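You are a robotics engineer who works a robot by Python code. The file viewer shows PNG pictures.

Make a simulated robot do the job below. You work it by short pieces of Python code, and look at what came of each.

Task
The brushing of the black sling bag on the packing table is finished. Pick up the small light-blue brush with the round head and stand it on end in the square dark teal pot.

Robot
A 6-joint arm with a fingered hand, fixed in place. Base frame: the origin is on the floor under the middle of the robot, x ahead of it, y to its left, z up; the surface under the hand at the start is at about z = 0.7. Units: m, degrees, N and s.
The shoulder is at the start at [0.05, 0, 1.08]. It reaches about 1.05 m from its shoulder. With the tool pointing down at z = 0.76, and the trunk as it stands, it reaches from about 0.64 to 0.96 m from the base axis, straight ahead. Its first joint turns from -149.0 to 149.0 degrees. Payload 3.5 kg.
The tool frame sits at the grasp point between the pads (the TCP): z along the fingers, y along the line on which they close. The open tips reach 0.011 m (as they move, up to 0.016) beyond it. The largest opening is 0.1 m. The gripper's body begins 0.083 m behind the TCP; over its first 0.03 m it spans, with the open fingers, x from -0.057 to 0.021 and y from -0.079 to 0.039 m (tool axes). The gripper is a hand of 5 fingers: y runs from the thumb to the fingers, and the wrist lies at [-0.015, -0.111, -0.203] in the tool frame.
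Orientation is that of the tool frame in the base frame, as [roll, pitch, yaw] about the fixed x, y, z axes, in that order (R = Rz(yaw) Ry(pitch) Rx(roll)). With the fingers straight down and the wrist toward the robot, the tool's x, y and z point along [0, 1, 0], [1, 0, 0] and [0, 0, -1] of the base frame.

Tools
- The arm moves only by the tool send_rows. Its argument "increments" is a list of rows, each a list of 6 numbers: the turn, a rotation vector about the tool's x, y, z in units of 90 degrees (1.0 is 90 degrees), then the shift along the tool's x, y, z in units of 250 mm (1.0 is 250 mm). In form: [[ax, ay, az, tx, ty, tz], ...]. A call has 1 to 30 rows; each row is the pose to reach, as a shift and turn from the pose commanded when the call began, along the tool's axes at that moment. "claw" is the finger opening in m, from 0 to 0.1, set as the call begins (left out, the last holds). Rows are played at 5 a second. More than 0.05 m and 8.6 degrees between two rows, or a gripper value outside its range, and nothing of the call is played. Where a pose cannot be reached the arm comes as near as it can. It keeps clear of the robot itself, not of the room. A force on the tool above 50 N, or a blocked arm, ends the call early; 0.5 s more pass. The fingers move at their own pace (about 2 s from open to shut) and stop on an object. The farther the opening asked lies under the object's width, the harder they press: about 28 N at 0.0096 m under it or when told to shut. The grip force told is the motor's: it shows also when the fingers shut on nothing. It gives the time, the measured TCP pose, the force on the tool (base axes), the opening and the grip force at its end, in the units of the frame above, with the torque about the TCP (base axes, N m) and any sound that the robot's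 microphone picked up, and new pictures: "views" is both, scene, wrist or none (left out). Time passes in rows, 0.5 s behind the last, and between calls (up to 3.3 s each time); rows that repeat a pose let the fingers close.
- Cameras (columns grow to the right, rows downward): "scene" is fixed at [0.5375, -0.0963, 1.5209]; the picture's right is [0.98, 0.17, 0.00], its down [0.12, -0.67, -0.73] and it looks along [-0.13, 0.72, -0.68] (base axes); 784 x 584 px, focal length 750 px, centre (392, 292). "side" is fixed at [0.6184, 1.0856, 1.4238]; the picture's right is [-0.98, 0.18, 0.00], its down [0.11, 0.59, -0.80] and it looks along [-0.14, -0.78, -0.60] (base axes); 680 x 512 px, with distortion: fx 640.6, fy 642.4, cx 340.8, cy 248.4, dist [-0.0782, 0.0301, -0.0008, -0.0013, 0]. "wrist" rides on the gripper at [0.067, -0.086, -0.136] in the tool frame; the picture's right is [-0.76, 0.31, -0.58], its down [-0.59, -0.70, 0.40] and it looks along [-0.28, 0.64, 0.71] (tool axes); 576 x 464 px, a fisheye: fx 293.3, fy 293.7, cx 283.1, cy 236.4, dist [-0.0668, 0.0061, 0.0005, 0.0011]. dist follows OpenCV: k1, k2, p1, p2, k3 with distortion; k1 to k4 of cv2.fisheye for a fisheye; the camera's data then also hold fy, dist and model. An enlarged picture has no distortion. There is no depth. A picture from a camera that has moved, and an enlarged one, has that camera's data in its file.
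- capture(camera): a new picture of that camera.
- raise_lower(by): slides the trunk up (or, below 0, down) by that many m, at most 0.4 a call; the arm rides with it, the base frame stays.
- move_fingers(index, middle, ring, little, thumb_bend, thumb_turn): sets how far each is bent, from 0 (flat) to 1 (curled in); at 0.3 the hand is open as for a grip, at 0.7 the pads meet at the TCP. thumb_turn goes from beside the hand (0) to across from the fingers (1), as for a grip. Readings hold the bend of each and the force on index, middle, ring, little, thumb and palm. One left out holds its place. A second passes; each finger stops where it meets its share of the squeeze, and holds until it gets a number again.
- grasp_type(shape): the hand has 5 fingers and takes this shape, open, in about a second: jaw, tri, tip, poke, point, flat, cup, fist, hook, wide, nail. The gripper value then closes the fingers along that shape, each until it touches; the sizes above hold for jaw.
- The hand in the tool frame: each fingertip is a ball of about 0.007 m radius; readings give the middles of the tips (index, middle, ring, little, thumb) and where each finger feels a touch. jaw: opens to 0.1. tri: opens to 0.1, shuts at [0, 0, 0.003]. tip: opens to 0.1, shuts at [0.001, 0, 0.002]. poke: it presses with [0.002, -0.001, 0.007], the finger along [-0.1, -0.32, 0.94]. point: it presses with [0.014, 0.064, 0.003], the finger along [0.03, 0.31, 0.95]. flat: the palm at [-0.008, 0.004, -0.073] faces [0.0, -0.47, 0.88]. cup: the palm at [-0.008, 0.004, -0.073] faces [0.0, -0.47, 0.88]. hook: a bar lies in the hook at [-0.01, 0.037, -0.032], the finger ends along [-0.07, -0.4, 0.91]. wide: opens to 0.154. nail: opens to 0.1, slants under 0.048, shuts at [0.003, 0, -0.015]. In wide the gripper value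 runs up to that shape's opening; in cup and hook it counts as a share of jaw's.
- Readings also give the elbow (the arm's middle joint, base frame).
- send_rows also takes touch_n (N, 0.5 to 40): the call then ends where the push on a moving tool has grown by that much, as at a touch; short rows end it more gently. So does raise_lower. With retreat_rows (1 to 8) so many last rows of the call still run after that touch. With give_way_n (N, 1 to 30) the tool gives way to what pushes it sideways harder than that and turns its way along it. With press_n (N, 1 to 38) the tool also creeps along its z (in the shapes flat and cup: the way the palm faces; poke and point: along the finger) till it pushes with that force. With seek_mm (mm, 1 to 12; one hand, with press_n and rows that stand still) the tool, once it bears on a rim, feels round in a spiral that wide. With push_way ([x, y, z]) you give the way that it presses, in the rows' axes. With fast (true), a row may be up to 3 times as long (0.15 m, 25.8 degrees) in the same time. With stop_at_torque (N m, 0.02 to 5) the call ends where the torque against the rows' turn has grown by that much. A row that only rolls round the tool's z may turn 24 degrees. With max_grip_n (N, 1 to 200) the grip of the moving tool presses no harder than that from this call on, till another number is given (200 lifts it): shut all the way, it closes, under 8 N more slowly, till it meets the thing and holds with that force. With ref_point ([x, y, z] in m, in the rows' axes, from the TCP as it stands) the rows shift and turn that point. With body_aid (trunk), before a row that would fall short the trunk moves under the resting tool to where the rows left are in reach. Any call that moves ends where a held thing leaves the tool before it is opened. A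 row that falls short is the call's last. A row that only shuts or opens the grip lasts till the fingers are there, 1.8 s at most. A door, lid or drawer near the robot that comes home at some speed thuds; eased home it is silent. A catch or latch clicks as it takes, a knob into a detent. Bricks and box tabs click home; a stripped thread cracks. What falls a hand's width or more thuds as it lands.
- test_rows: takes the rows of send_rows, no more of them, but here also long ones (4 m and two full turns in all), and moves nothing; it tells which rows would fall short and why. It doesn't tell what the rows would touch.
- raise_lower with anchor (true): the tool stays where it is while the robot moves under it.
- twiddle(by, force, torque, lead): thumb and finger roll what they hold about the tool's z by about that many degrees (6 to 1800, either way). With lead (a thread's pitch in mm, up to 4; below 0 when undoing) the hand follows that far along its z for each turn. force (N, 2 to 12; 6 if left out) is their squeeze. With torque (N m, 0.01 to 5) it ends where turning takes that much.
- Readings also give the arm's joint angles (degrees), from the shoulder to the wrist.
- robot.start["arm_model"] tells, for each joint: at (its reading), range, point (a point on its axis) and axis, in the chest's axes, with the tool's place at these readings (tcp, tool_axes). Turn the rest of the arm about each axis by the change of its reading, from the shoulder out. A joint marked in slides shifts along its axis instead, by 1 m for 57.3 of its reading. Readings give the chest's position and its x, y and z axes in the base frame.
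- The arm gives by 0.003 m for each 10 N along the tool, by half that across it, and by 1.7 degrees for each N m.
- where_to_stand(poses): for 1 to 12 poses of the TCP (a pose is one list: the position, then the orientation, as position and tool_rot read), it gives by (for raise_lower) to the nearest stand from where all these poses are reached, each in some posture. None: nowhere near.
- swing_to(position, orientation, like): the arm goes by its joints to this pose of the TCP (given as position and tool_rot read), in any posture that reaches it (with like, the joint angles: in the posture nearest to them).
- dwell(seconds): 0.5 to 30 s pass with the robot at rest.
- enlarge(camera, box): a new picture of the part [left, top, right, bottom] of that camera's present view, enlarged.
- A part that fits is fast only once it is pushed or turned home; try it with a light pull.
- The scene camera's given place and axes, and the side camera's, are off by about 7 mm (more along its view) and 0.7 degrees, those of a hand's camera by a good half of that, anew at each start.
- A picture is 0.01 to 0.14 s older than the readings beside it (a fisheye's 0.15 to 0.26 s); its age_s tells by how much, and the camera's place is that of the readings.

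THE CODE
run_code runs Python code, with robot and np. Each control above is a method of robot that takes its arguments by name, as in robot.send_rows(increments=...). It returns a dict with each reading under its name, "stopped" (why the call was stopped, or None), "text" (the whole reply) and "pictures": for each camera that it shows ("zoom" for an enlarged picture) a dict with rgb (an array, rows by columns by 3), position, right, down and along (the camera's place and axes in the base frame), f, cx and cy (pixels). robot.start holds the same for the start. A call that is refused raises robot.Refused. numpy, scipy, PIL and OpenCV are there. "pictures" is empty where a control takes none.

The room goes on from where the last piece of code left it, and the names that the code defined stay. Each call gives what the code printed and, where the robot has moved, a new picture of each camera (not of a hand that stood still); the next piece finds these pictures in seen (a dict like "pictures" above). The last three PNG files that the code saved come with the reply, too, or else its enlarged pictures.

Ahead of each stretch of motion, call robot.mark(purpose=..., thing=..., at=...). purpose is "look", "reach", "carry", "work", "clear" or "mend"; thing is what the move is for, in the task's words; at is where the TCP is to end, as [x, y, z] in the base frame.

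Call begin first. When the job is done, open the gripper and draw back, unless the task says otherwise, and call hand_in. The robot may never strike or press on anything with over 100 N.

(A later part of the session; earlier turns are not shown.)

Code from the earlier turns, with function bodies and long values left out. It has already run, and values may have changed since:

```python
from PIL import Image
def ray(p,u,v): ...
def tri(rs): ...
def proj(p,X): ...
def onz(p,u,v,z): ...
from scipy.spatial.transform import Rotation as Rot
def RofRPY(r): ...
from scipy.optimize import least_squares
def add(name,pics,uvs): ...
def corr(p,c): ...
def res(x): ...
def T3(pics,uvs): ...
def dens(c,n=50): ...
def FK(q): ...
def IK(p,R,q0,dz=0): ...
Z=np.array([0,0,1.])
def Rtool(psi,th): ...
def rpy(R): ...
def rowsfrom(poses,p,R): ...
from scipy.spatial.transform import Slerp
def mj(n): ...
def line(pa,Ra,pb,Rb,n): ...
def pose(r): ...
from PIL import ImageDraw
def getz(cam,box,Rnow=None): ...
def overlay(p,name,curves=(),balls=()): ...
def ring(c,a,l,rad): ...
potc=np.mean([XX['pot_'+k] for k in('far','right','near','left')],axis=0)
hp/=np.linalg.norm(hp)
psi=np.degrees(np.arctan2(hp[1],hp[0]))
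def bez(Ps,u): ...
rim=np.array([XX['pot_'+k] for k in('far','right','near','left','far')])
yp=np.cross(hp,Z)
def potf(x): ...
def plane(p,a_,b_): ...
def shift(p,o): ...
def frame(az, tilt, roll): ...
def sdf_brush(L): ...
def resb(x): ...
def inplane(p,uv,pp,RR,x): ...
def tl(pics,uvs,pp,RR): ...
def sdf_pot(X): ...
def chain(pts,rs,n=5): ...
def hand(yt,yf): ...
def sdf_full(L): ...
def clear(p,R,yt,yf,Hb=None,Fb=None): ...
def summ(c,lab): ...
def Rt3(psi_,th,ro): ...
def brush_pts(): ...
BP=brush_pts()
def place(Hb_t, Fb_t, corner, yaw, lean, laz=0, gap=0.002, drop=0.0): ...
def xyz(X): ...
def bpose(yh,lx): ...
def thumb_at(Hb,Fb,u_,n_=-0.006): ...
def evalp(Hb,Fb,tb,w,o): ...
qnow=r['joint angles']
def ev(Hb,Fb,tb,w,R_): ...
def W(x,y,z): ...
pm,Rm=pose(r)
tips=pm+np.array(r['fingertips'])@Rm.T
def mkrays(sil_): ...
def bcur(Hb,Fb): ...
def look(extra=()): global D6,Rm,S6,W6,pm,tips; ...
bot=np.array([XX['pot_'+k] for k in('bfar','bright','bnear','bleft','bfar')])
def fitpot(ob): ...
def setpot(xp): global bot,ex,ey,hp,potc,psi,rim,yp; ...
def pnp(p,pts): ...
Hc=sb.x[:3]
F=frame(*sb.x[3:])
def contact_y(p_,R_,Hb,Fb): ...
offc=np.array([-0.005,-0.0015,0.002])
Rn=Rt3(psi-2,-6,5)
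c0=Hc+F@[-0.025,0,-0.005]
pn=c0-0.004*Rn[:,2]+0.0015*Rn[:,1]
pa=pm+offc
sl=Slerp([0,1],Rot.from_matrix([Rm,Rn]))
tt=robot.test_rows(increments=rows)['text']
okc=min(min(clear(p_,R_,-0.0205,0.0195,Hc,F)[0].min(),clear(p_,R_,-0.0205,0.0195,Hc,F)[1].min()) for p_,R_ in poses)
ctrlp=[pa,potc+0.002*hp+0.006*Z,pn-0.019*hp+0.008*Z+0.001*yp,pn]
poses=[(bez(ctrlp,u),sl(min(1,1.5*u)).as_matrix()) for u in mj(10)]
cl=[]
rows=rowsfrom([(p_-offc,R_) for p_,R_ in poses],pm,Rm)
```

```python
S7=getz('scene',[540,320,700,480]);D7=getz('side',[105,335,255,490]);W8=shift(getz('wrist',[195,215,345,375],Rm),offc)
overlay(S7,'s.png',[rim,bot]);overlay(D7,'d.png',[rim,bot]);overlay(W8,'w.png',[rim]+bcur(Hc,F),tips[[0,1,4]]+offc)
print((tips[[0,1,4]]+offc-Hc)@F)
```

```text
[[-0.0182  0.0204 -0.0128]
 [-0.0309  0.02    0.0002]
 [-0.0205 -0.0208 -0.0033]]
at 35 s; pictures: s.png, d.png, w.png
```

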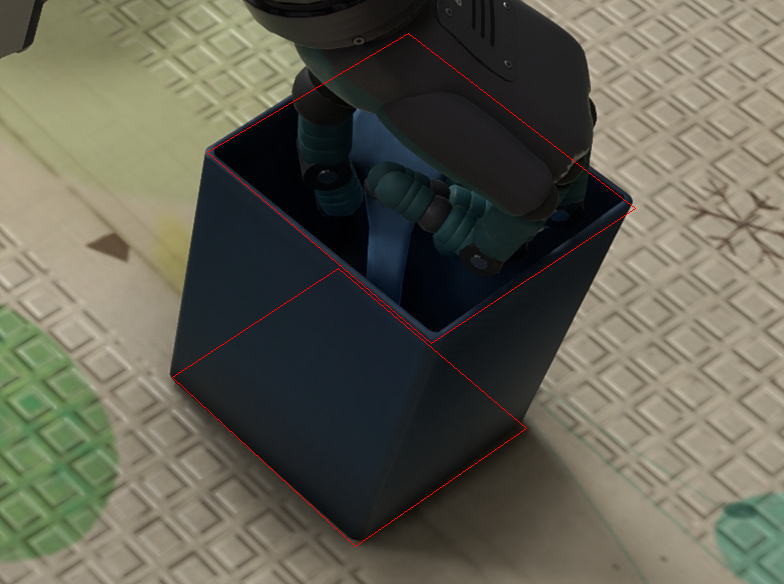

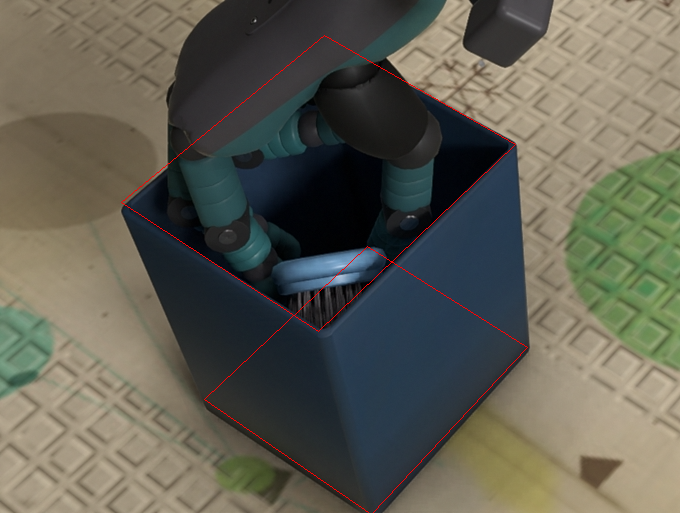

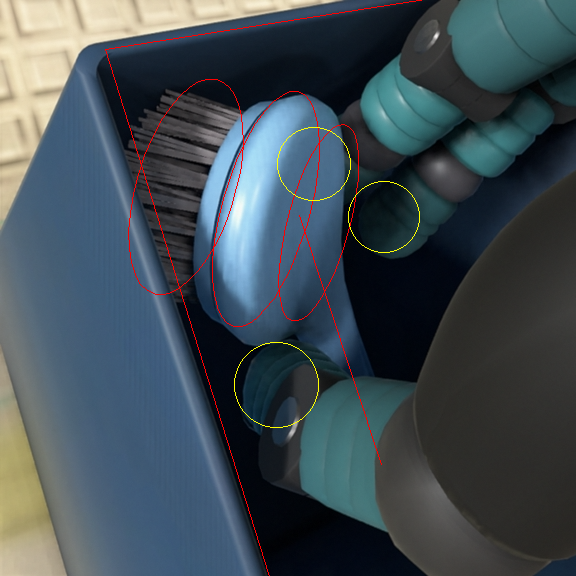

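```python
r=robot.send_rows(increments=[[0]*6]*4,claw=0.0,max_grip_n=10);print(r['text'])
def look2(extra=()):
    global pm,Rm,tips,S7,D7,W8
    pm,Rm=pose(r);tips=pm+np.array(r['fingertips'])@Rm.T
    S7=getz('scene',[540,300,700,480]);D7=getz('side',[105,320,255,495]);W8=shift(getz('wrist',[195,215,345,375],Rm),offc)
    overlay(S7,'s.png',[rim,bot]+list(extra));overlay(D7,'d.png',[rim,bot]+list(extra));overlay(W8,'w.png',[rim]+list(extra))
look2()
```

```text
clock: 36.0
position: [0.7253, 0.5684, 0.7976]
tool_rot: [-174.9, -5.9, 88.8]
force: [-0.2, -0.7, -0.9]
mean force: [0.38, -0.17, 0.08]
ft_torque: [0.03, 0.01, 0.01]
gripper_width: 0.0142
grip_force: 4.6
shape: tri
bend: [0.65, 0.71, 0.95, 0.97, 0.62, 1.0]
finger forces: [1.5, 0.5, 0.0, 0.0, 2.3, 0.0]
fingertips: [[0.0078, 0.013, 0.004], [-0.0089, 0.0062, 0.0034], [-0.0245, -0.0173, -0.0428], [-0.033, -0.0168, -0.0509], [0.0001, -0.0161, 0.0019]]
touch: [[0.0107, 0.01, -0.0051], [-0.0054, 0.0049, 0.0096], -, -, [0.0033, -0.011, 0.0014]]
joint angles: [-42.3, 84.7, 0.0, 17.9, -20.5, -58.8, 52.0]
elbow: [0.5596, 0.4607, 1.0158]
joints allow a turn about the tool's z of: [10.0, -80.0]
trunk travel left (down, up): [-0.575, 0.135]
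chest position: [-0.0001, 0.0029, 1.0798]
chest axes: [[1.0, 0.0, 0.0005], [0.0, 1.0, -0.0018], [-0.0006, 0.0018, 1.0]]
at 36 s; pictures: scene, wrist, side, s.png, d.png, w.png
```

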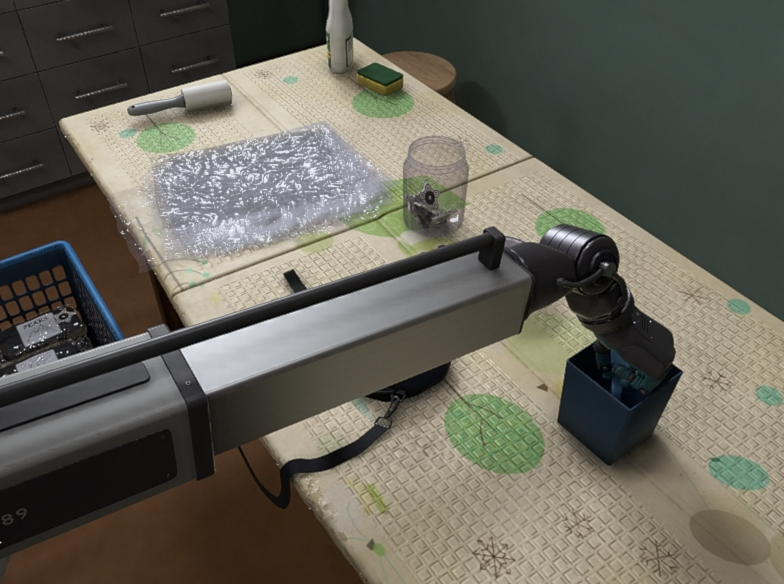

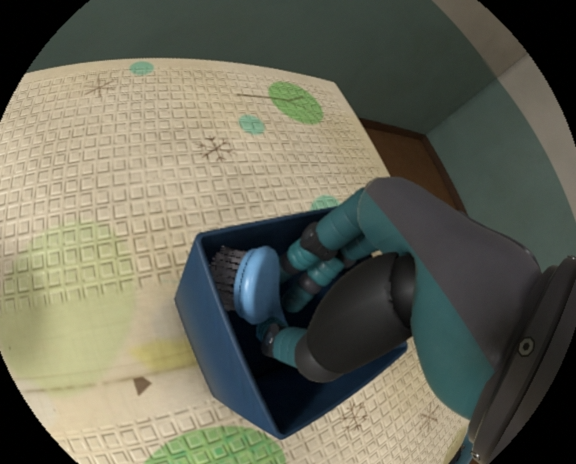

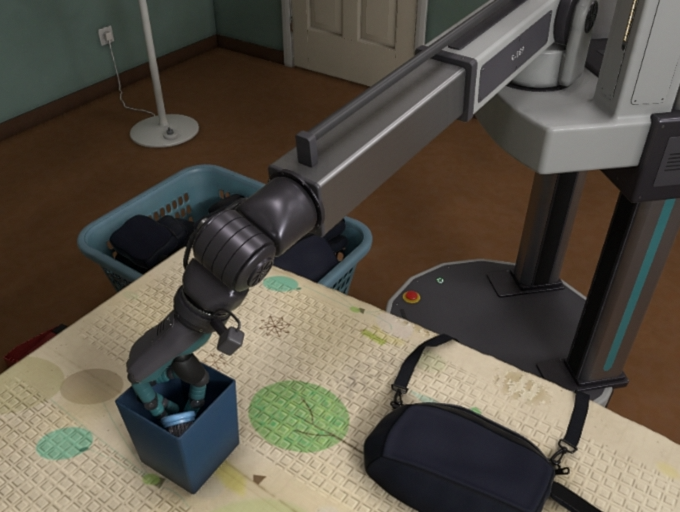

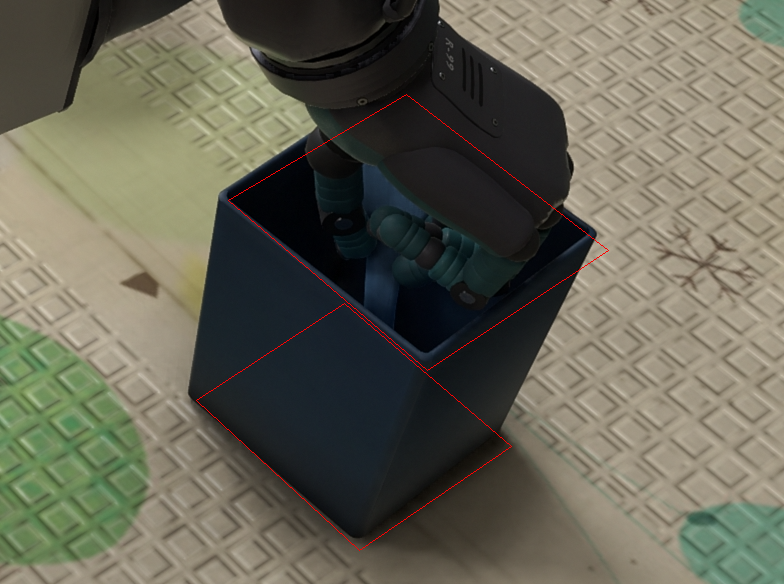

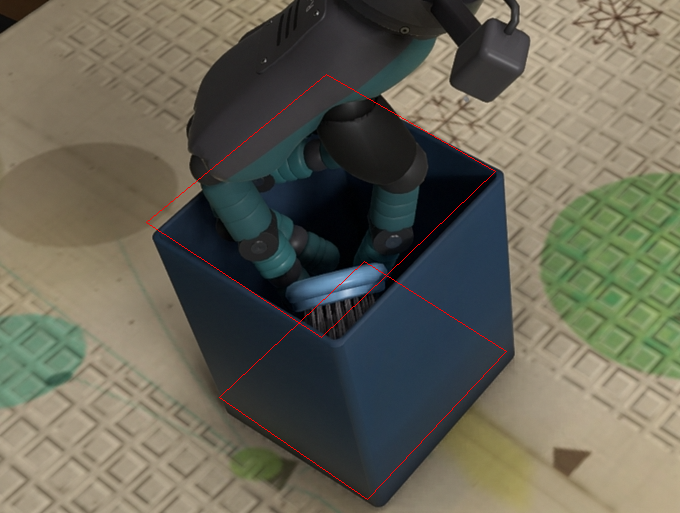

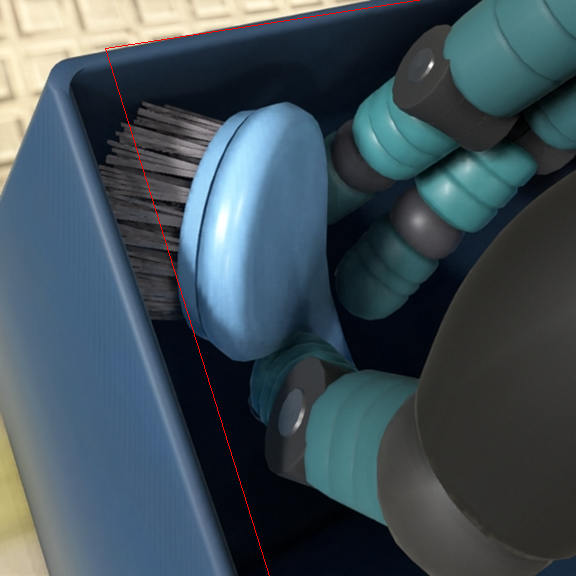

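```python
r=robot.dwell(seconds=0.8);print(r['text'])
look2()
```

```text
clock: 36.8
position: [0.7254, 0.5684, 0.7976]
tool_rot: [-174.8, -5.8, 88.7]
force: [0.1, 0.1, 0.5]
mean force: [-0.31, -0.37, 0.26]
ft_torque: [0.0, 0.0, 0.02]
gripper_width: 0.0116
grip_force: 7.3
shape: tri
bend: [0.67, 0.71, 0.99, 1.0, 0.63, 1.0]
finger forces: [2.2, 2.9, 0.0, 0.0, 5.3, 0.1]
fingertips: [[0.0091, 0.0126, 0.0026], [-0.0089, 0.0062, 0.0034], [-0.0229, -0.0198, -0.0507], [-0.0324, -0.0174, -0.0596], [-0.0002, -0.0151, 0.0021]]
touch: [[0.0104, 0.0103, -0.0051], [-0.0056, 0.0052, 0.0117], -, -, [0.0019, -0.0103, 0.0026]]
joint angles: [-42.3, 84.7, 0.0, 17.9, -20.5, -58.8, 52.0]
elbow: [0.5596, 0.4607, 1.0158]
trunk travel left (down, up): [-0.575, 0.135]
chest position: [-0.0001, 0.0029, 1.0798]
chest axes: [[1.0, 0.0, 0.0006], [0.0, 1.0, -0.0018], [-0.0006, 0.0018, 1.0]]
at 37 s; pictures: scene, wrist, side, s.png, d.png, w.png
```

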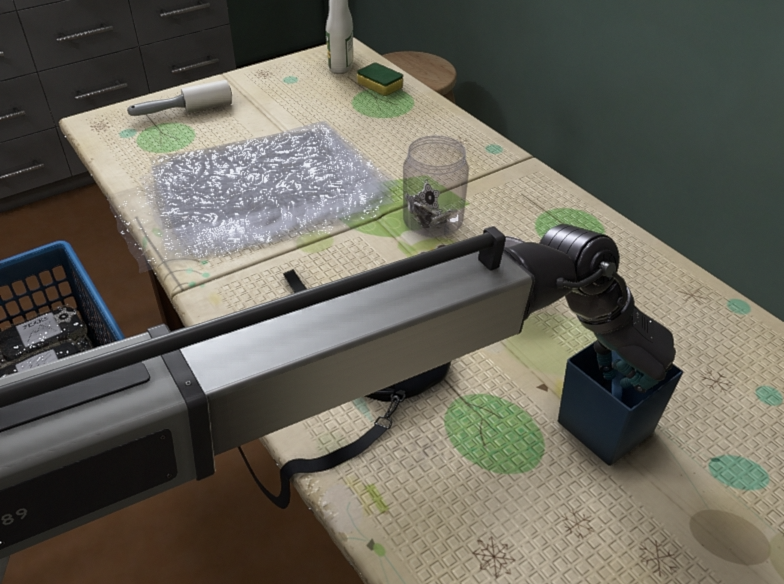

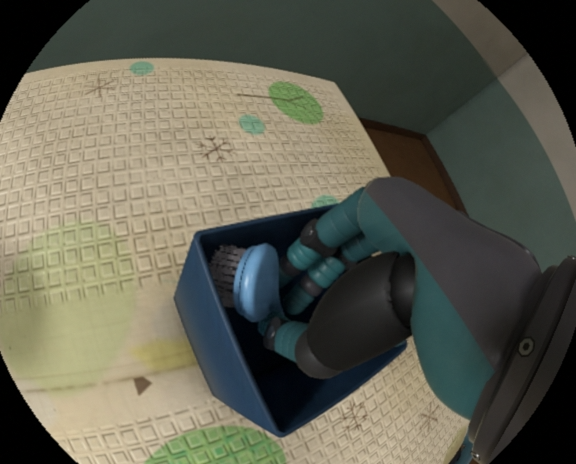

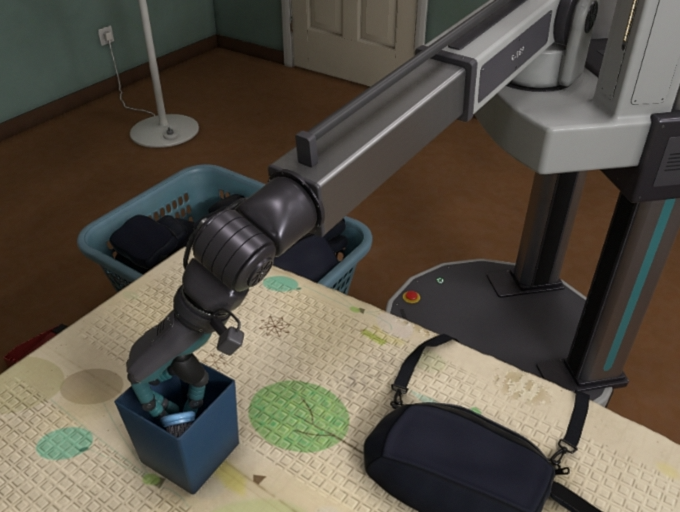

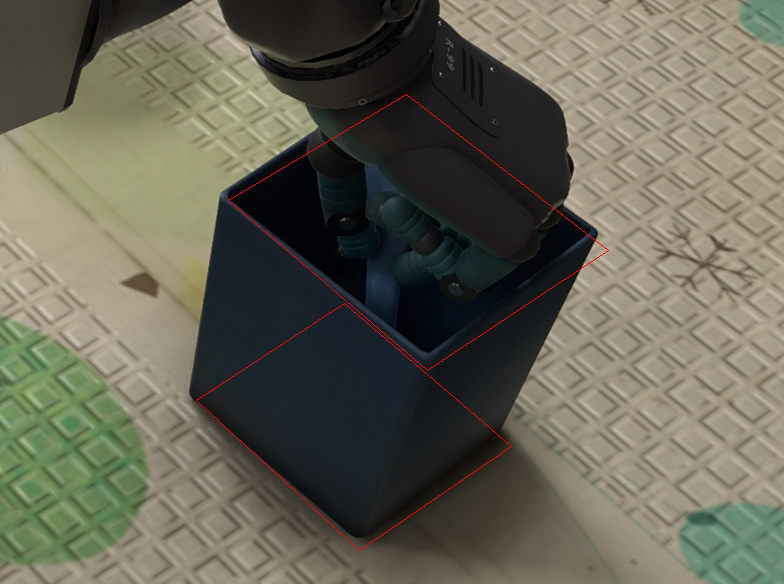

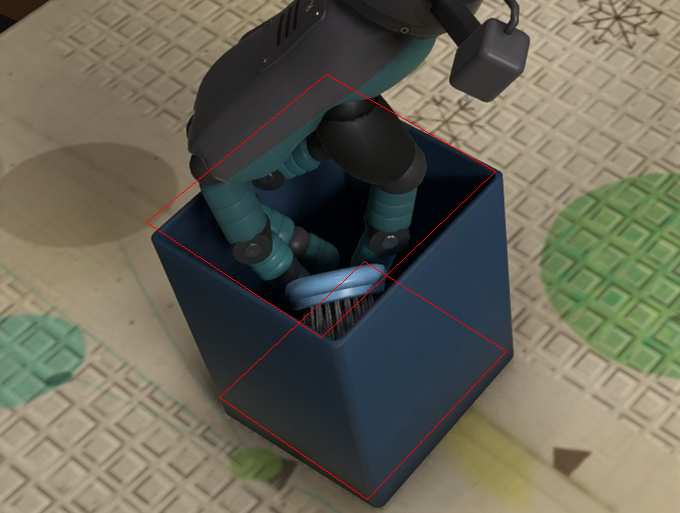

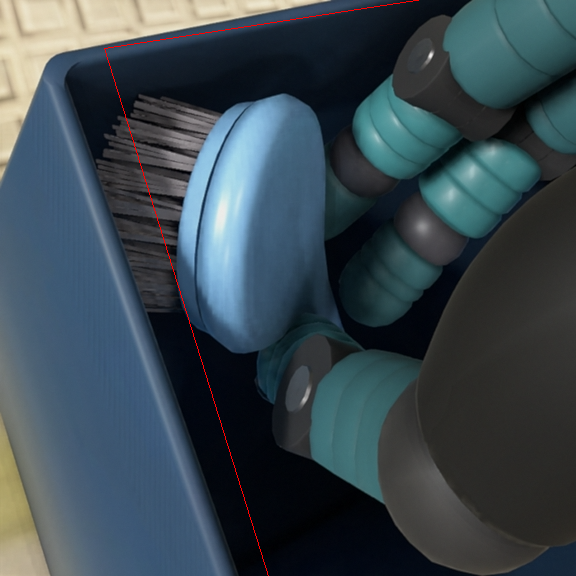

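```python
xp=fitpot([(S7,'left',(221,194)),(S7,'near',(426,362)),(S7,'right',(597,234)),(S7,'bleft',(190,395)),(S7,'bnear',(358,540)),(S7,'bright',(503,434)),
(D7,'right',(152,236)),(D7,'far',(334,345)),(D7,'left',(501,173)),(D7,'bright',(224,408)),(D7,'bleft',(513,357)),(D7,'bfar',(377,506))]);setpot(xp)
W9=shift(getz('wrist',[160,195,425,445],Rm),offc);overlay(W9,'w2.png',[rim,bot])
D8=getz('side',[140,380,220,450]);S8=getz('scene',[580,335,665,420]);overlay(D8,'d.png',[rim]);overlay(S8,'s.png',[rim])
```

```text
shift [ 0.0028  0.0095 -0.0001] rot deg [-0.0676 -0.0229 -2.0126] rms 0.4
at 37 s; pictures: w2.png, d.png, s.png
```

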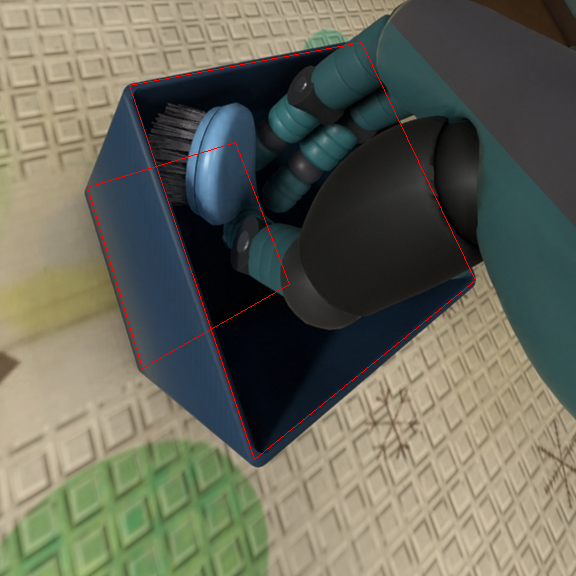

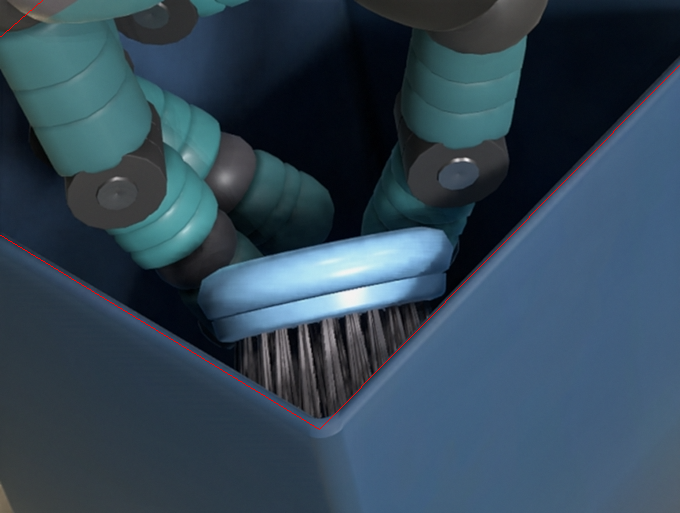

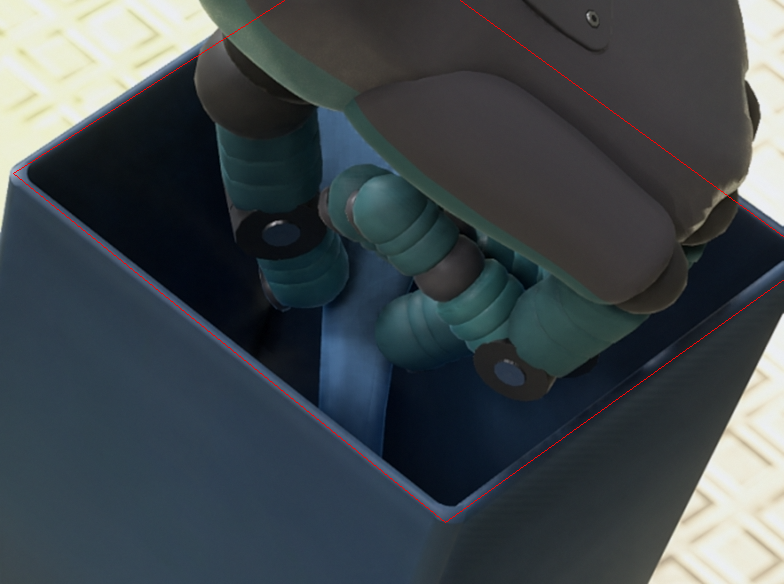

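```python
cw=pnp(W9,[(rim[0],(127,84)),(rim[3],(257,463)),(rim[2],(476,281)),(bot[0],(86,190)),(bot[3],(140,369))])
W8c=corr(W8,cw)
sil=[(W8c,[(285,93),(310,107),(323,140),(325,240),(335,310),(240,102),(200,145),(178,220),(178,280),(195,325),(240,352),(270,346)]),
(D8,[(198,300),(205,278),(260,257),(330,239),(400,227),(440,232),(453,252),(219,340),(280,329),(360,310),(430,300),(445,285)]),
(S8,[(320,330),(318,400),(388,390),(383,450),(410,285)])]
rays=mkrays(sil)
sb=least_squares(resb,[0.717,0.587,0.817,0,38,8],x_scale=[1e-3]*3+[1]*3,loss='soft_l1')
print(sb.x,sb.cost,resb(sb.x).round(1));Hc=sb.x[:3];F=frame(*sb.x[3:]);Tp=Hc+F@[-0.1305,0,-0.004];print('h,lat,z',potf(Hc),potf(Tp),xyz(Tp))
print('tips in brush',(tips[[0,1,4]]+offc-Hc)@F)
print('touch in brush',(pm+offc+np.array([[0.0104,0.0103,-0.0051],[-0.0056,0.0052,0.0117],[0.0019,-0.0103,0.0026]])@Rm.T-Hc)@F)
Fb_t=Rm.T@F;Hb_t=Rm.T@(Hc-pm-offc);print(Fb_t,Hb_t)
overlay(W8c,'w.png',bcur(Hc,F)+[rim],tips[[0,1,4]]+offc);overlay(D8,'d.png',bcur(Hc,F)+[rim],tips[[0,1,4]]+offc);overlay(S8,'s.png',bcur(Hc,F)+[rim],tips[[0,1,4]]+offc)
bb=[]
for yaw in range(-30,31,10):
    for laz in (-20,0,20):
        pp,RR,Hb,Fb=place(Hb_t,Fb_t,0,yaw,6,laz,gap=0.002);cp,cb_,lab=clear(pp,RR,-0.0205,0.0185,Hb,Fb);bb.append((round(1000*cp.min(),1),yaw,laz,rpy(RR).round(0),summ(cp,lab)))
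bb.sort(key=lambda b:-b[0])
for b in bb[:8]: print(str(b).replace('np.float64',''))
```

```text
[ 0.0001 -0.0001 -0.0011] [-0.0803 -0.2415 -0.1682] 1.2109236482257304
[ 0.7165  0.5817  0.8177 -0.6156 38.063   2.0073] 2.1537165730294303 [ 0.3  0.2 -0.  -0.3 -0.4 -0.6  0.3  0.4  0.  -0.3  0.5  0.6  0.4  0.1 -0.1  0.3 -0.  -0.5  0.2  0.2 -0.2 -0.5  0.5 -0.5  0.8  0.3  0.3  0.9 -0.3]
h,lat,z [ 0.0265  0.0001 -0.0105] [-0.0508  0.0008 -0.1157] [[-0.0353  0.0365 -0.1157]]
tips in brush [[-0.0204  0.0164 -0.0073]
 [-0.0327  0.0083  0.0049]
 [-0.0235 -0.012  -0.0011]]
touch in brush [[-0.0138  0.0147 -0.0029]
 [-0.0363  0.0071 -0.0033]
 [-0.0229 -0.007  -0.0028]]
[[ 0.6913  0.0967 -0.716 ]
 [-0.1095  0.9936  0.0284]
 [-0.7142 -0.0588 -0.6975]] [ 0.0164 -0.0057 -0.0161]
((0.3), 10, 20, array([-171.,  -38.,   74.]), {'T': (0.6), 'I': (5.7), 'M': (0.3), 'R': (4.0), 'L': (1.4)})
((0.2), 10, 0, array([-174.,  -38.,   76.]), {'T': (0.2), 'I': (5.5), 'M': (1.2), 'R': (5.0), 'L': (2.2)})
((-0.0), 10, -20, array([-176.,  -39.,   78.]), {'T': (-0.0), 'I': (5.2), 'M': (1.9), 'R': (5.2), 'L': (1.9)})
((-3.4), 0, -20, array([-175.,  -38.,   87.]), {'T': (6.3), 'I': (2.5), 'M': (1.1), 'R': (1.7), 'L': (-3.4)})
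((-3.5), 0, 0, array([-172.,  -38.,   85.]), {'T': (6.5), 'I': (2.8), 'M': (0.2), 'R': (1.4), 'L': (-3.5)})
((-4.5), 0, 20, array([-170.,  -38.,   84.]), {'T': (6.8), 'I': (3.0), 'M': (-0.6), 'R': (0.1), 'L': (-4.5)})
((-5.5), 20, 20, array([-172.,  -38.,   65.]), {'T': (-5.5), 'I': (8.0), 'M': (3.7), 'R': (11.0), 'L': (-2.5)})
((-6.2), 20, 0, array([-175.,  -38.,   67.]), {'T': (-6.2), 'I': (7.8), 'M': (4.4), 'R': (10.5), 'L': (-2.5)})
at 37 s; pictures: w.png, d.png, s.png
```

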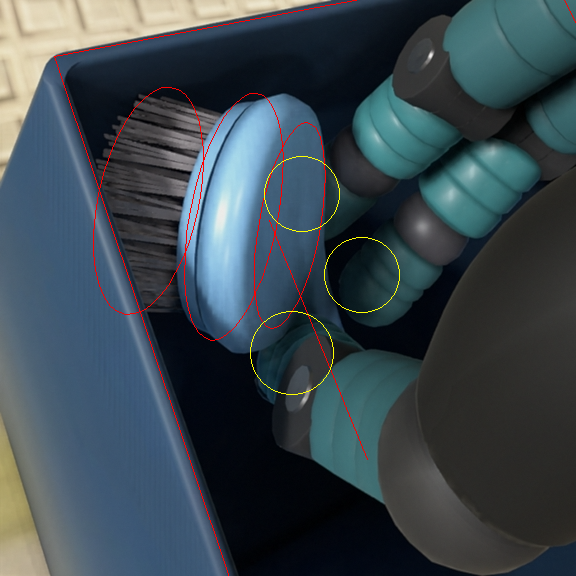

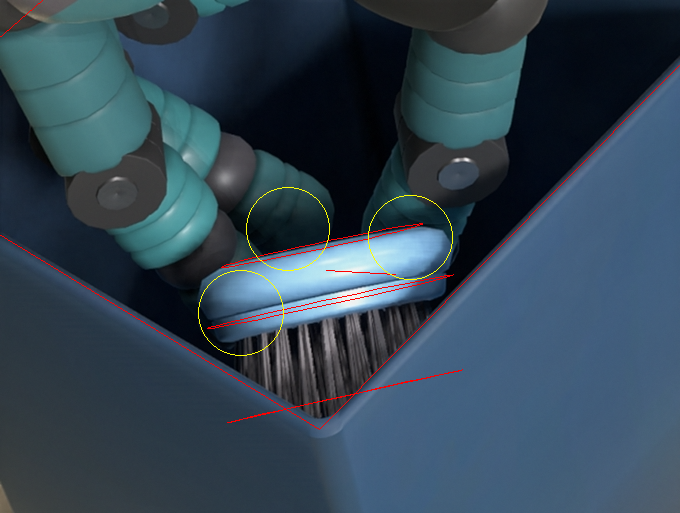

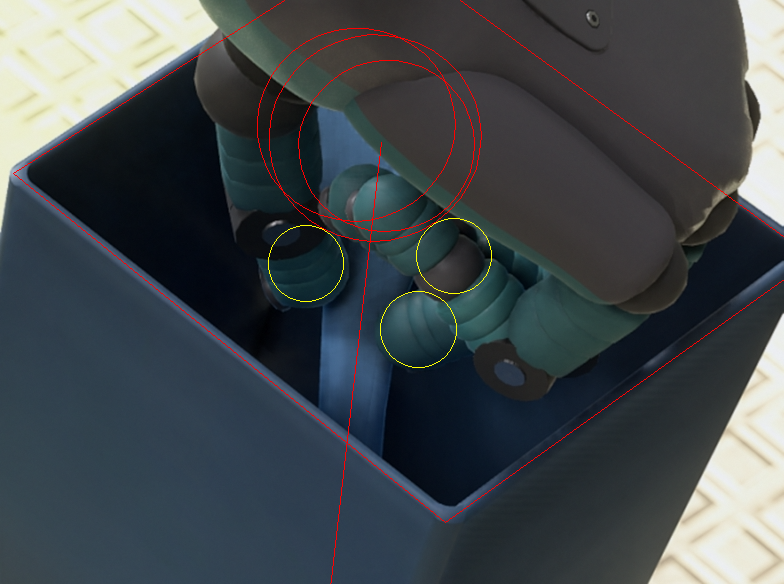

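```python
pc_=pm+offc
print('thumb IP',tl([D8,S8],[(455,150),(280,208)],pc_,Rm));print('thumb MCP',tl([D8,S8],[(478,-8),(255,82)],pc_,Rm))
print('idx PIP disc',tl([D8,W8c],[(116,192),(421,58)],pc_,Rm),'thumb disc',tl([D8,W8c],[(457,173),(299,388)],pc_,Rm))
print('mid DIP',tl([D8,W8c],[(225,170),(430,228)],pc_,Rm),'idx DIP',tl([D8,W8c],[(195,250),(358,162)],pc_,Rm),'mid tip',tl([D8,S8],[(293,222),(412,334)],pc_,Rm))
for x in (-0.044,-0.048): print('little PIP disc',inplane(S8,(509,372),pc_,Rm,x),'MCP',inplane(S8,(650,275),pc_,Rm,x))
def hand(yt,yf,ym=None,tight=True):
    I=np.interp;ym=yf if ym is None else ym
    th=[(0,yt,0.003),(0,I(yt,[-0.0584,-0.0358,-0.0296,-0.015,-0.008],[-0.058,-0.0465,-0.0425,-0.0305,-0.025]),I(yt,[-0.0584,-0.03,-0.008],[-0.016,-0.0165,-0.012])),(0.003,I(yt,[-0.03,-0.015],[-0.047,-0.042]),-0.046),(0.003,-0.036,-0.066),(0.003,-0.03,-0.087)]
    k=[0.007,0.02,0.034,0.056]
    ix=[(0.0087,yf,0.004),(0.008,I(yf,k,[0.014,0.025,0.035,0.05]),-0.01),(0.007,I(yf,k,[0.024,0.029,0.034,0.041]),-0.034),(0.006,0.027,-0.074)]
    mi=[(-0.008,ym,0.004),(-0.0085,I(ym,k,[0.018,0.029,0.041,0.058]),-0.009),(-0.009,I(ym,k,[0.036,0.0425,0.049,0.058]),-0.035),(-0.0098,0.034,-0.078)]
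    ri=[(-0.023,-0.02,-0.051),(-0.024,-0.007,-0.044),(-0.026,0.015,-0.036),(-0.029,0.029,-0.075)] if tight else [(-0.0234,-0.017,-0.043),(-0.024,-0.003,-0.040),(-0.026,0.019,-0.035),(-0.029,0.029,-0.075)]
    li=[(-0.032,-0.017,-0.06) if tight else (-0.033,-0.016,-0.05),(-0.040,0.003 if tight else 0.007,-0.045 if tight else -0.043),(-0.046,0.019,-0.077),(-0.044,-0.03,-0.11)]
    out=[chain(np.array(c,float),rr) for c,rr in((th,[.007,.0092,.0108,.015,.015]),(ix,[.007,.0072,.0092,.01]),(mi,[.007,.0072,.0095,.0105]),(ri,[.007,.007,.009,.01]),(li,[.007,.0085,.011,.014]))]
    return np.vstack([o[0] for o in out]),np.concatenate([o[1] for o in out]),sum([[n_]*len(o[1]) for n_,o in zip('TIMRL',out)],[])
def clear(p,R,yt,yf,Hb=None,Fb=None,ym=None,tight=True):
    Pn,rn,lab=hand(yt,yf,ym,tight);X=p+Pn@R.T
    return sdf_pot(X)-rn,None if Hb is None else sdf_full((X-Hb)@Fb)-rn,lab
Pn,rn,lab=hand(-0.0151,0.0126,0.0062)
def ovh(p,name,pp,RR,Pn,rn):
    im=Image.fromarray(p['rgb']);d=ImageDraw.Draw(im)
    for b,rr_ in list(zip(pp+Pn@RR.T,rn))[::1]:
        u,v=proj(p,b)[0];rr=rr_*p['f']/((b-p['position'])@p['along']);d.ellipse([u-rr,v-rr,u+rr,v+rr],outline=(255,255,0))
    im.save(name)
ovh(S7,'s.png',pc_,Rm,Pn[4::5],rn[4::5]);ovh(D7,'d.png',pc_,Rm,Pn[4::5],rn[4::5])
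for lean in (5,7,9):
    bb=[]
    for yaw in range(0,17,2):
        for laz in (-20,-10,0,10,20):
            pp,RR,Hb,Fb=place(Hb_t,Fb_t,0,yaw,lean,laz,gap=0.002);cp,cb_,lab=clear(pp,RR,-0.0205,0.0185,Hb,Fb,0.013);bb.append((round(1000*cp.min(),1),yaw,laz,rpy(RR).round(0),summ(cp,lab)))
    bb.sort(key=lambda b:-b[0])
    for b in bb[:3]: print(lean,str(b).replace('np.float64',''))
```

```text
thumb IP (array([-0.0017, -0.0254, -0.0143]), [0.7, 0.7])
thumb MCP (array([-0.0009, -0.0382, -0.0478]), [0.7, 0.7])
idx PIP disc (array([ 0.0143,  0.023 , -0.0339]), [0.1, 0.1]) thumb disc (array([ 0.0052, -0.0272, -0.0154]), [0.2, 0.2])
mid DIP (array([-0.011 ,  0.0135, -0.0108]), [0.2, 0.2]) idx DIP (array([ 0.0066,  0.0167, -0.0105]), [0.5, 0.5]) mid tip (array([-0.0103,  0.0052,  0.0033]), [0.2, 0.2])
little PIP disc [-0.044   0.0097 -0.0361] MCP [-0.044   0.0222 -0.0709]
little PIP disc [-0.048   0.0079 -0.0414] MCP [-0.048   0.0203 -0.0759]
5 ((0.9), 8, -10, array([-174.,  -39.,   78.]), {'T': (1.6), 'I': (4.7), 'M': (2.9), 'R': (4.7), 'L': (0.9)})
5 ((0.9), 8, 0, array([-173.,  -39.,   78.]), {'T': (1.7), 'I': (4.8), 'M': (2.7), 'R': (4.5), 'L': (0.9)})
5 ((0.7), 8, -20, array([-175.,  -40.,   79.]), {'T': (1.6), 'I': (4.6), 'M': (3.1), 'R': (4.7), 'L': (0.7)})
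7 ((2.0), 8, 20, array([-171.,  -37.,   76.]), {'T': (2.0), 'I': (5.3), 'M': (2.3), 'R': (4.9), 'L': (2.5)})
7 ((1.9), 6, -10, array([-175.,  -37.,   81.]), {'T': (2.7), 'I': (4.4), 'M': (3.4), 'R': (5.6), 'L': (1.9)})
7 ((1.8), 6, 0, array([-173.,  -37.,   80.]), {'T': (2.8), 'I': (4.6), 'M': (2.9), 'R': (5.3), 'L': (1.8)})
9 ((3.3), 8, -20, array([-178.,  -36.,   80.]), {'T': (3.3), 'I': (4.9), 'M': (3.4), 'R': (7.1), 'L': (3.4)})
9 ((2.8), 6, 10, array([-172.,  -35.,   79.]), {'T': (2.9), 'I': (6.7), 'M': (2.8), 'R': (6.1), 'L': (3.2)})
9 ((2.8), 8, -10, array([-176.,  -36.,   79.]), {'T': (3.3), 'I': (5.1), 'M': (2.8), 'R': (7.1), 'L': (3.8)})
at 37 s; pictures: s.png, d.png
```

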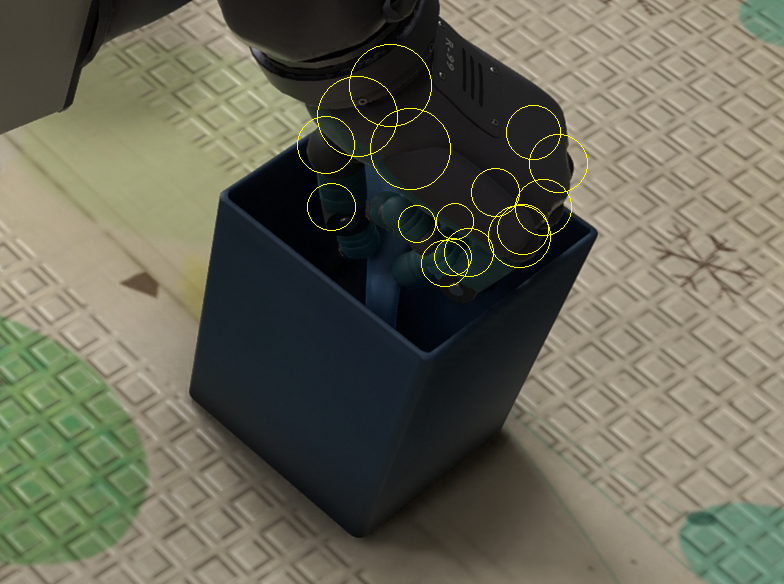

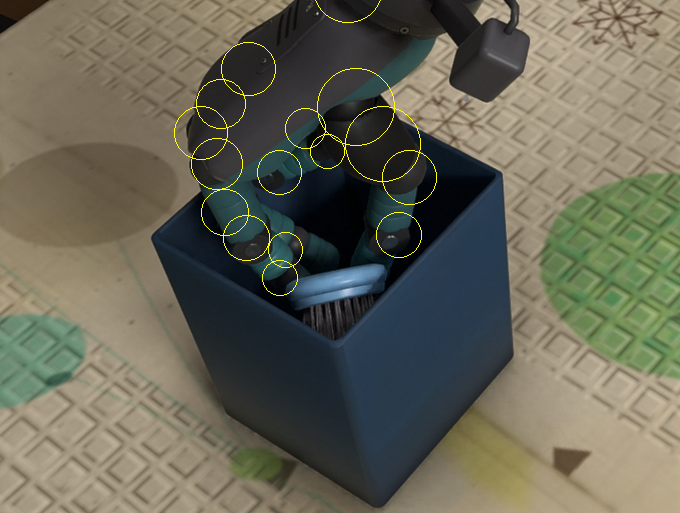

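```python
pp,RR,Hb,Fb=place(Hb_t,Fb_t,0,10,5.5,0,gap=0.0015)
pmid=pp+0.072*Z-0.008*hp
print(potf(pp),rpy(RR),'tip',potf(Hb+Fb@[-0.1305,0,-0.004]))
tip_t=Hb_t+Fb_t@[-0.1305,0,-0.004]
sl=Slerp([0,1],Rot.from_matrix([Rm,RR]));poses=[];cl=[]
for u in mj(13):
    w=np.clip((u-0.06)/0.94,0,1);w=0.6*w+0.4*(3*w*w-2*w**3)
    p_=bez([pc_,pc_+0.04*Z-0.003*hp,pmid-0.015*Z,pmid],u);R_=sl(w).as_matrix();poses.append((p_-offc,R_))
    cp,_,lab=clear(p_,R_,-0.013,0.0126,ym=0.006);bp=p_+(Hb_t+BP@Fb_t.T)@R_.T
    print(potf(p_),'tip',potf(p_+R_@tip_t),'hand',round(1000*cp.min(),1),lab[cp.argmin()],'head',round(1000*sdf_pot(bp).min(),1),'tipwall',round(1000*sdf_pot((p_+R_@tip_t)[None])[0],1))
rows=rowsfrom(poses,pm,Rm);tt=robot.test_rows(increments=rows)['text'];print(tt)
if 'every row is in reach' in tt:
    robot.mark(purpose='mend',thing='small light-blue brush, stood steeper in the pot',at=[float(v) for v in pp-offc])
    r=robot.send_rows(increments=rows);print(r['text'],poses[-1][0])
    pm,Rm=pose(r);tips=pm+np.array(r['fingertips'])@Rm.T
    Hp=pm+offc+Rm@Hb_t;Fp=Rm@Fb_t
    S8=getz('scene',[560,300,690,420]);D8=getz('side',[115,315,240,440]);W8=shift(getz('wrist',[195,215,345,375],Rm),offc)
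    overlay(S8,'s.png',bcur(Hp,Fp)+[rim]);overlay(D8,'d.png',bcur(Hp,Fp)+[rim]);overlay(corr(W8,cw),'w.png',bcur(Hp,Fp)+[rim])
```

```text
[ 0.0225  0.0016 -0.013 ] [-173.4184  -38.4773   75.8793] tip [ 0.0173 -0.0007 -0.12  ]
[ 0.0115  0.0035 -0.0269] tip [-0.0509  0.0008 -0.1139] hand 6.3 I head -1.0 tipwall 6.2
[ 0.0112  0.0035 -0.0218] tip [-0.0512  0.0008 -0.1089] hand 7.7 I head -0.6 tipwall 6.2
[ 0.0109  0.0034 -0.0139] tip [-0.0491  0.0005 -0.1026] hand 10.7 I head 0.3 tipwall 8.1
[ 0.0108  0.0033 -0.0038] tip [-0.045  -0.0001 -0.0952] hand 13.5 I head 3.4 tipwall 11.6
[0.011  0.003  0.0075] tip [-0.0386 -0.0008 -0.0874] hand 15.7 I head 10.9 tipwall 15.9
[0.0116 0.0027 0.019 ] tip [-0.0302 -0.0014 -0.0796] hand 20.8 I head 20.8 tipwall 21.8
[0.0123 0.0024 0.0299] tip [-0.0206 -0.0018 -0.072 ] hand 29.0 I head 31.3 tipwall 28.6
[0.0131 0.0021 0.0393] tip [-0.0111 -0.0018 -0.065 ] hand 37.5 I head 41.2 tipwall 35.6
[0.0138 0.0018 0.0469] tip [-0.003  -0.0016 -0.0588] hand 44.7 I head 49.8 tipwall 41.7
[0.0142 0.0017 0.0525] tip [ 0.003  -0.0013 -0.054 ] hand 50.3 I head 56.4 tipwall 42.1
[0.0144 0.0016 0.0563] tip [ 0.0068 -0.001  -0.0506] hand 53.0 M head 60.7 tipwall 39.8
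[0.0145 0.0016 0.0584] tip [ 0.0088 -0.0008 -0.0486] hand 54.6 M head 63.2 tipwall 38.6
[0.0145 0.0016 0.059 ] tip [ 0.0093 -0.0007 -0.048 ] hand 55.1 M head 64.0 tipwall 38.3
every row is in reach
fingertips at the last pose, as now bent (base frame): [[0.738, 0.577, 0.886], [0.728, 0.564, 0.875], [0.698, 0.525, 0.91], [0.698, 0.511, 0.912], [0.71, 0.574, 0.884]]
clock: 39.7
position: [0.7243, 0.5695, 0.8829]
tool_rot: [-173.6, -38.5, 75.8]
force: [-0.2, 0.6, -0.2]
ft_torque: [-0.02, 0.01, 0.0]
gripper_width: 0.0115
grip_force: 6.9
shape: tri
bend: [0.68, 0.71, 1.0, 1.0, 0.64, 1.0]
finger forces: [2.3, 3.6, 0.0, 0.0, 5.0, 0.0]
fingertips: [[0.0091, 0.0126, 0.0026], [-0.0107, 0.0039, 0.0027], [-0.0237, -0.0193, -0.0547], [-0.0321, -0.0164, -0.0622], [-0.0003, -0.017, 0.0025]]
touch: [[0.0106, 0.0096, -0.0071], [-0.0063, 0.0055, 0.0113], -, -, [0.0022, -0.0107, 0.0028]]
joint angles: [-39.0, 87.0, 0.0, 13.4, -7.8, -39.8, 68.0]
elbow: [0.5264, 0.3861, 1.0462]
joints allow a turn about the tool's z of: [60.0, -30.0]
trunk travel left (down, up): [-0.575, 0.135]
chest position: [-0.0002, 0.0027, 1.0798]
chest axes: [[1.0, 0.0, 0.0006], [0.0, 1.0, -0.0017], [-0.0006, 0.0017, 1.0]] [0.7234 0.5711 0.8852]
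at 40 s; pictures: scene, wrist, side, s.png, d.png, w.png
```

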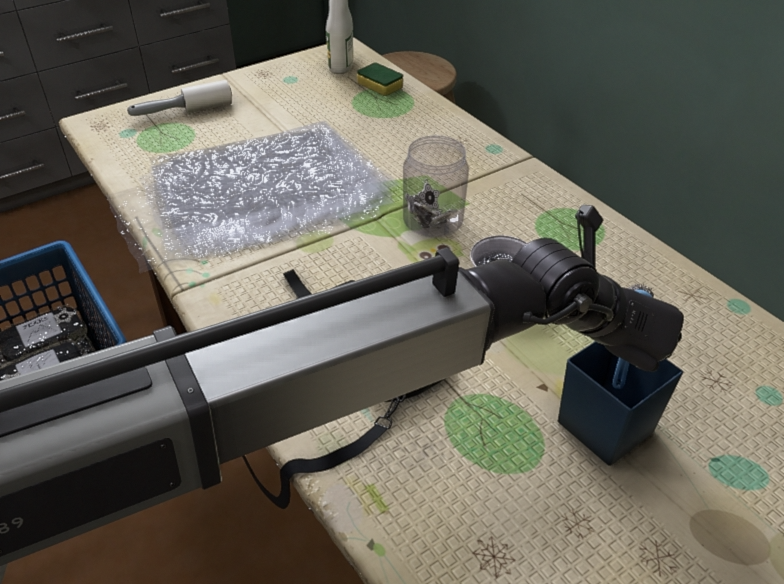

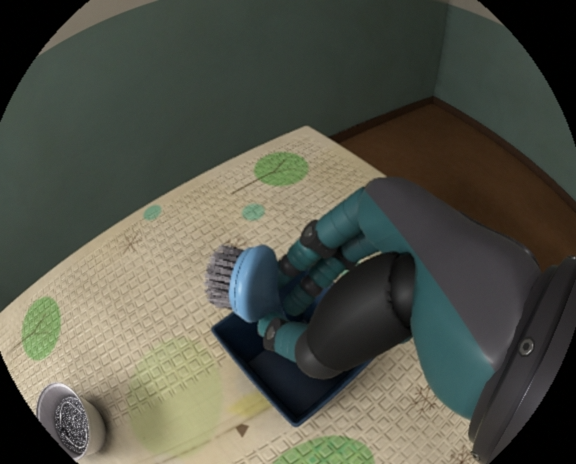

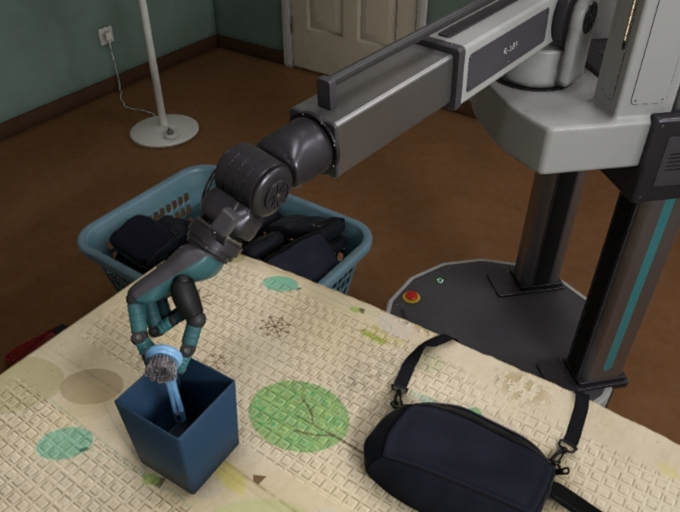

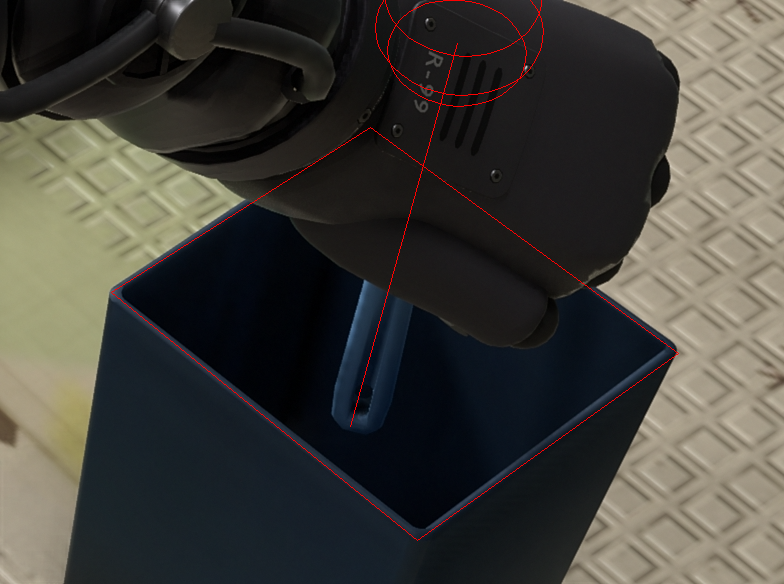

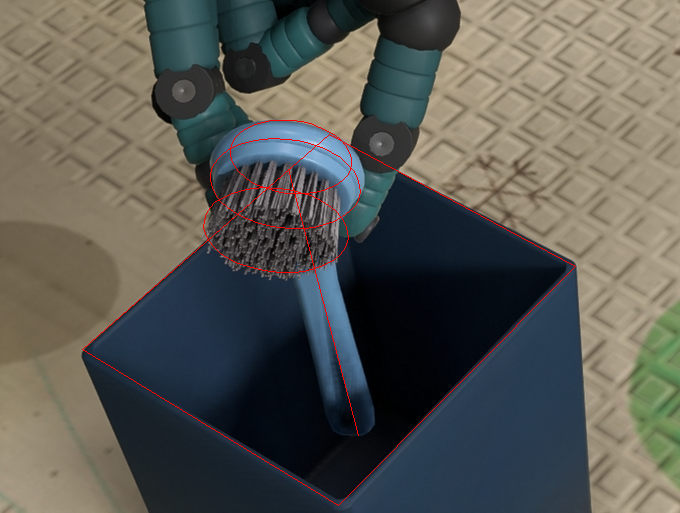

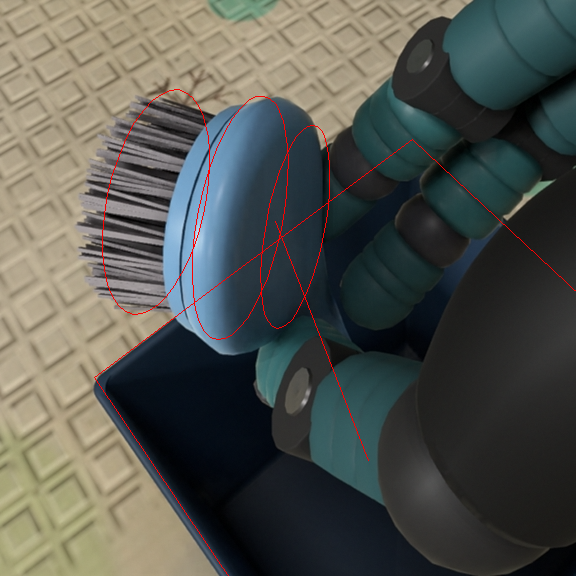

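```python
W9=shift(getz('wrist',[190,235,420,440],Rm),offc);overlay(W9,'w2.png',[rim])
S9=getz('scene',[610,275,680,320]);overlay(S9,'s.png',bcur(Hp,Fp))
tw,e=T3([S8,D8],[(356,428),(352,431)]);print('tip',potf(tw),e,'pred',potf(pm+offc+Rm@tip_t))
sil=[(W8,[(275,97),(305,112),(325,150),(328,240),(235,103),(190,145),(165,220),(166,280),(185,330),(230,354),(265,346)]),
(D8,[(211,165),(222,138),(250,123),(280,119),(320,128),(350,150),(363,185),(299,290),(313,355),(326,415),(335,265),(355,345),(373,412),(355,435),(335,433)]),
(S8,[(361,280),(346,345),(333,405),(413,302),(398,360),(384,418),(360,434),(342,429)])]
rays=[]
for p,l in sil:
    for uv in l:
        o,d=ray(p,*uv);t0=(Hp-0.06*Fp[:,0]-o)@d;rays.append(o+np.outer(np.arange(t0-0.1,t0+0.1,0.0007),d))
def resb2(x):
    Fx=Rot.from_rotvec(x[3:]).as_matrix()@Fp;return np.array([sdf_brush((R_-Hp-x[:3])@Fx).min() for R_ in rays])*1000
sb=least_squares(resb2,np.zeros(6)+1e-4,x_scale=[1e-3]*3+[1e-2]*3,loss='soft_l1')
print(sb.x[:3],np.degrees(sb.x[3:]),sb.cost,resb2(sb.x).round(1))
Hc=Hp+sb.x[:3];F=Rot.from_rotvec(sb.x[3:]).as_matrix()@Fp
print('head',potf(Hc),'tip',potf(Hc+F@[-0.1305,0,-0.004]),'axis',potf(potc+F[:,0]),'n',potf(potc+F[:,2]))
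overlay(D8,'d.png',bcur(Hc,F)+[rim])
```

```text
tip [ 0.0065  0.0018 -0.0489] [0.3, 0.3] pred [ 0.0076  0.0004 -0.0503]
[-0.0014  0.0024  0.0015] [-1.6772 -1.4582 -4.9471] 7.020962211017223 [-0.2 -0.7 -0.2  0.2 -0.3  0.6  0.4 -0.2  0.2  1.2  1.5  0.7  0.9  0.3  0.4  0.1 -0.6 -0.8 -0.1  0.7  1.  -0.5  0.   0.2 -0.3  0.2  2.1  1.7  1.   0.8  0.4
  0.3  0.2  0.2]
head [ 0.0188 -0.002   0.0815] tip [ 0.006   0.0013 -0.0484] axis [ 0.127  -0.0167  0.9918] n [-0.9572 -0.2642  0.1182]
at 40 s; pictures: w2.png, s.png, d.png
```

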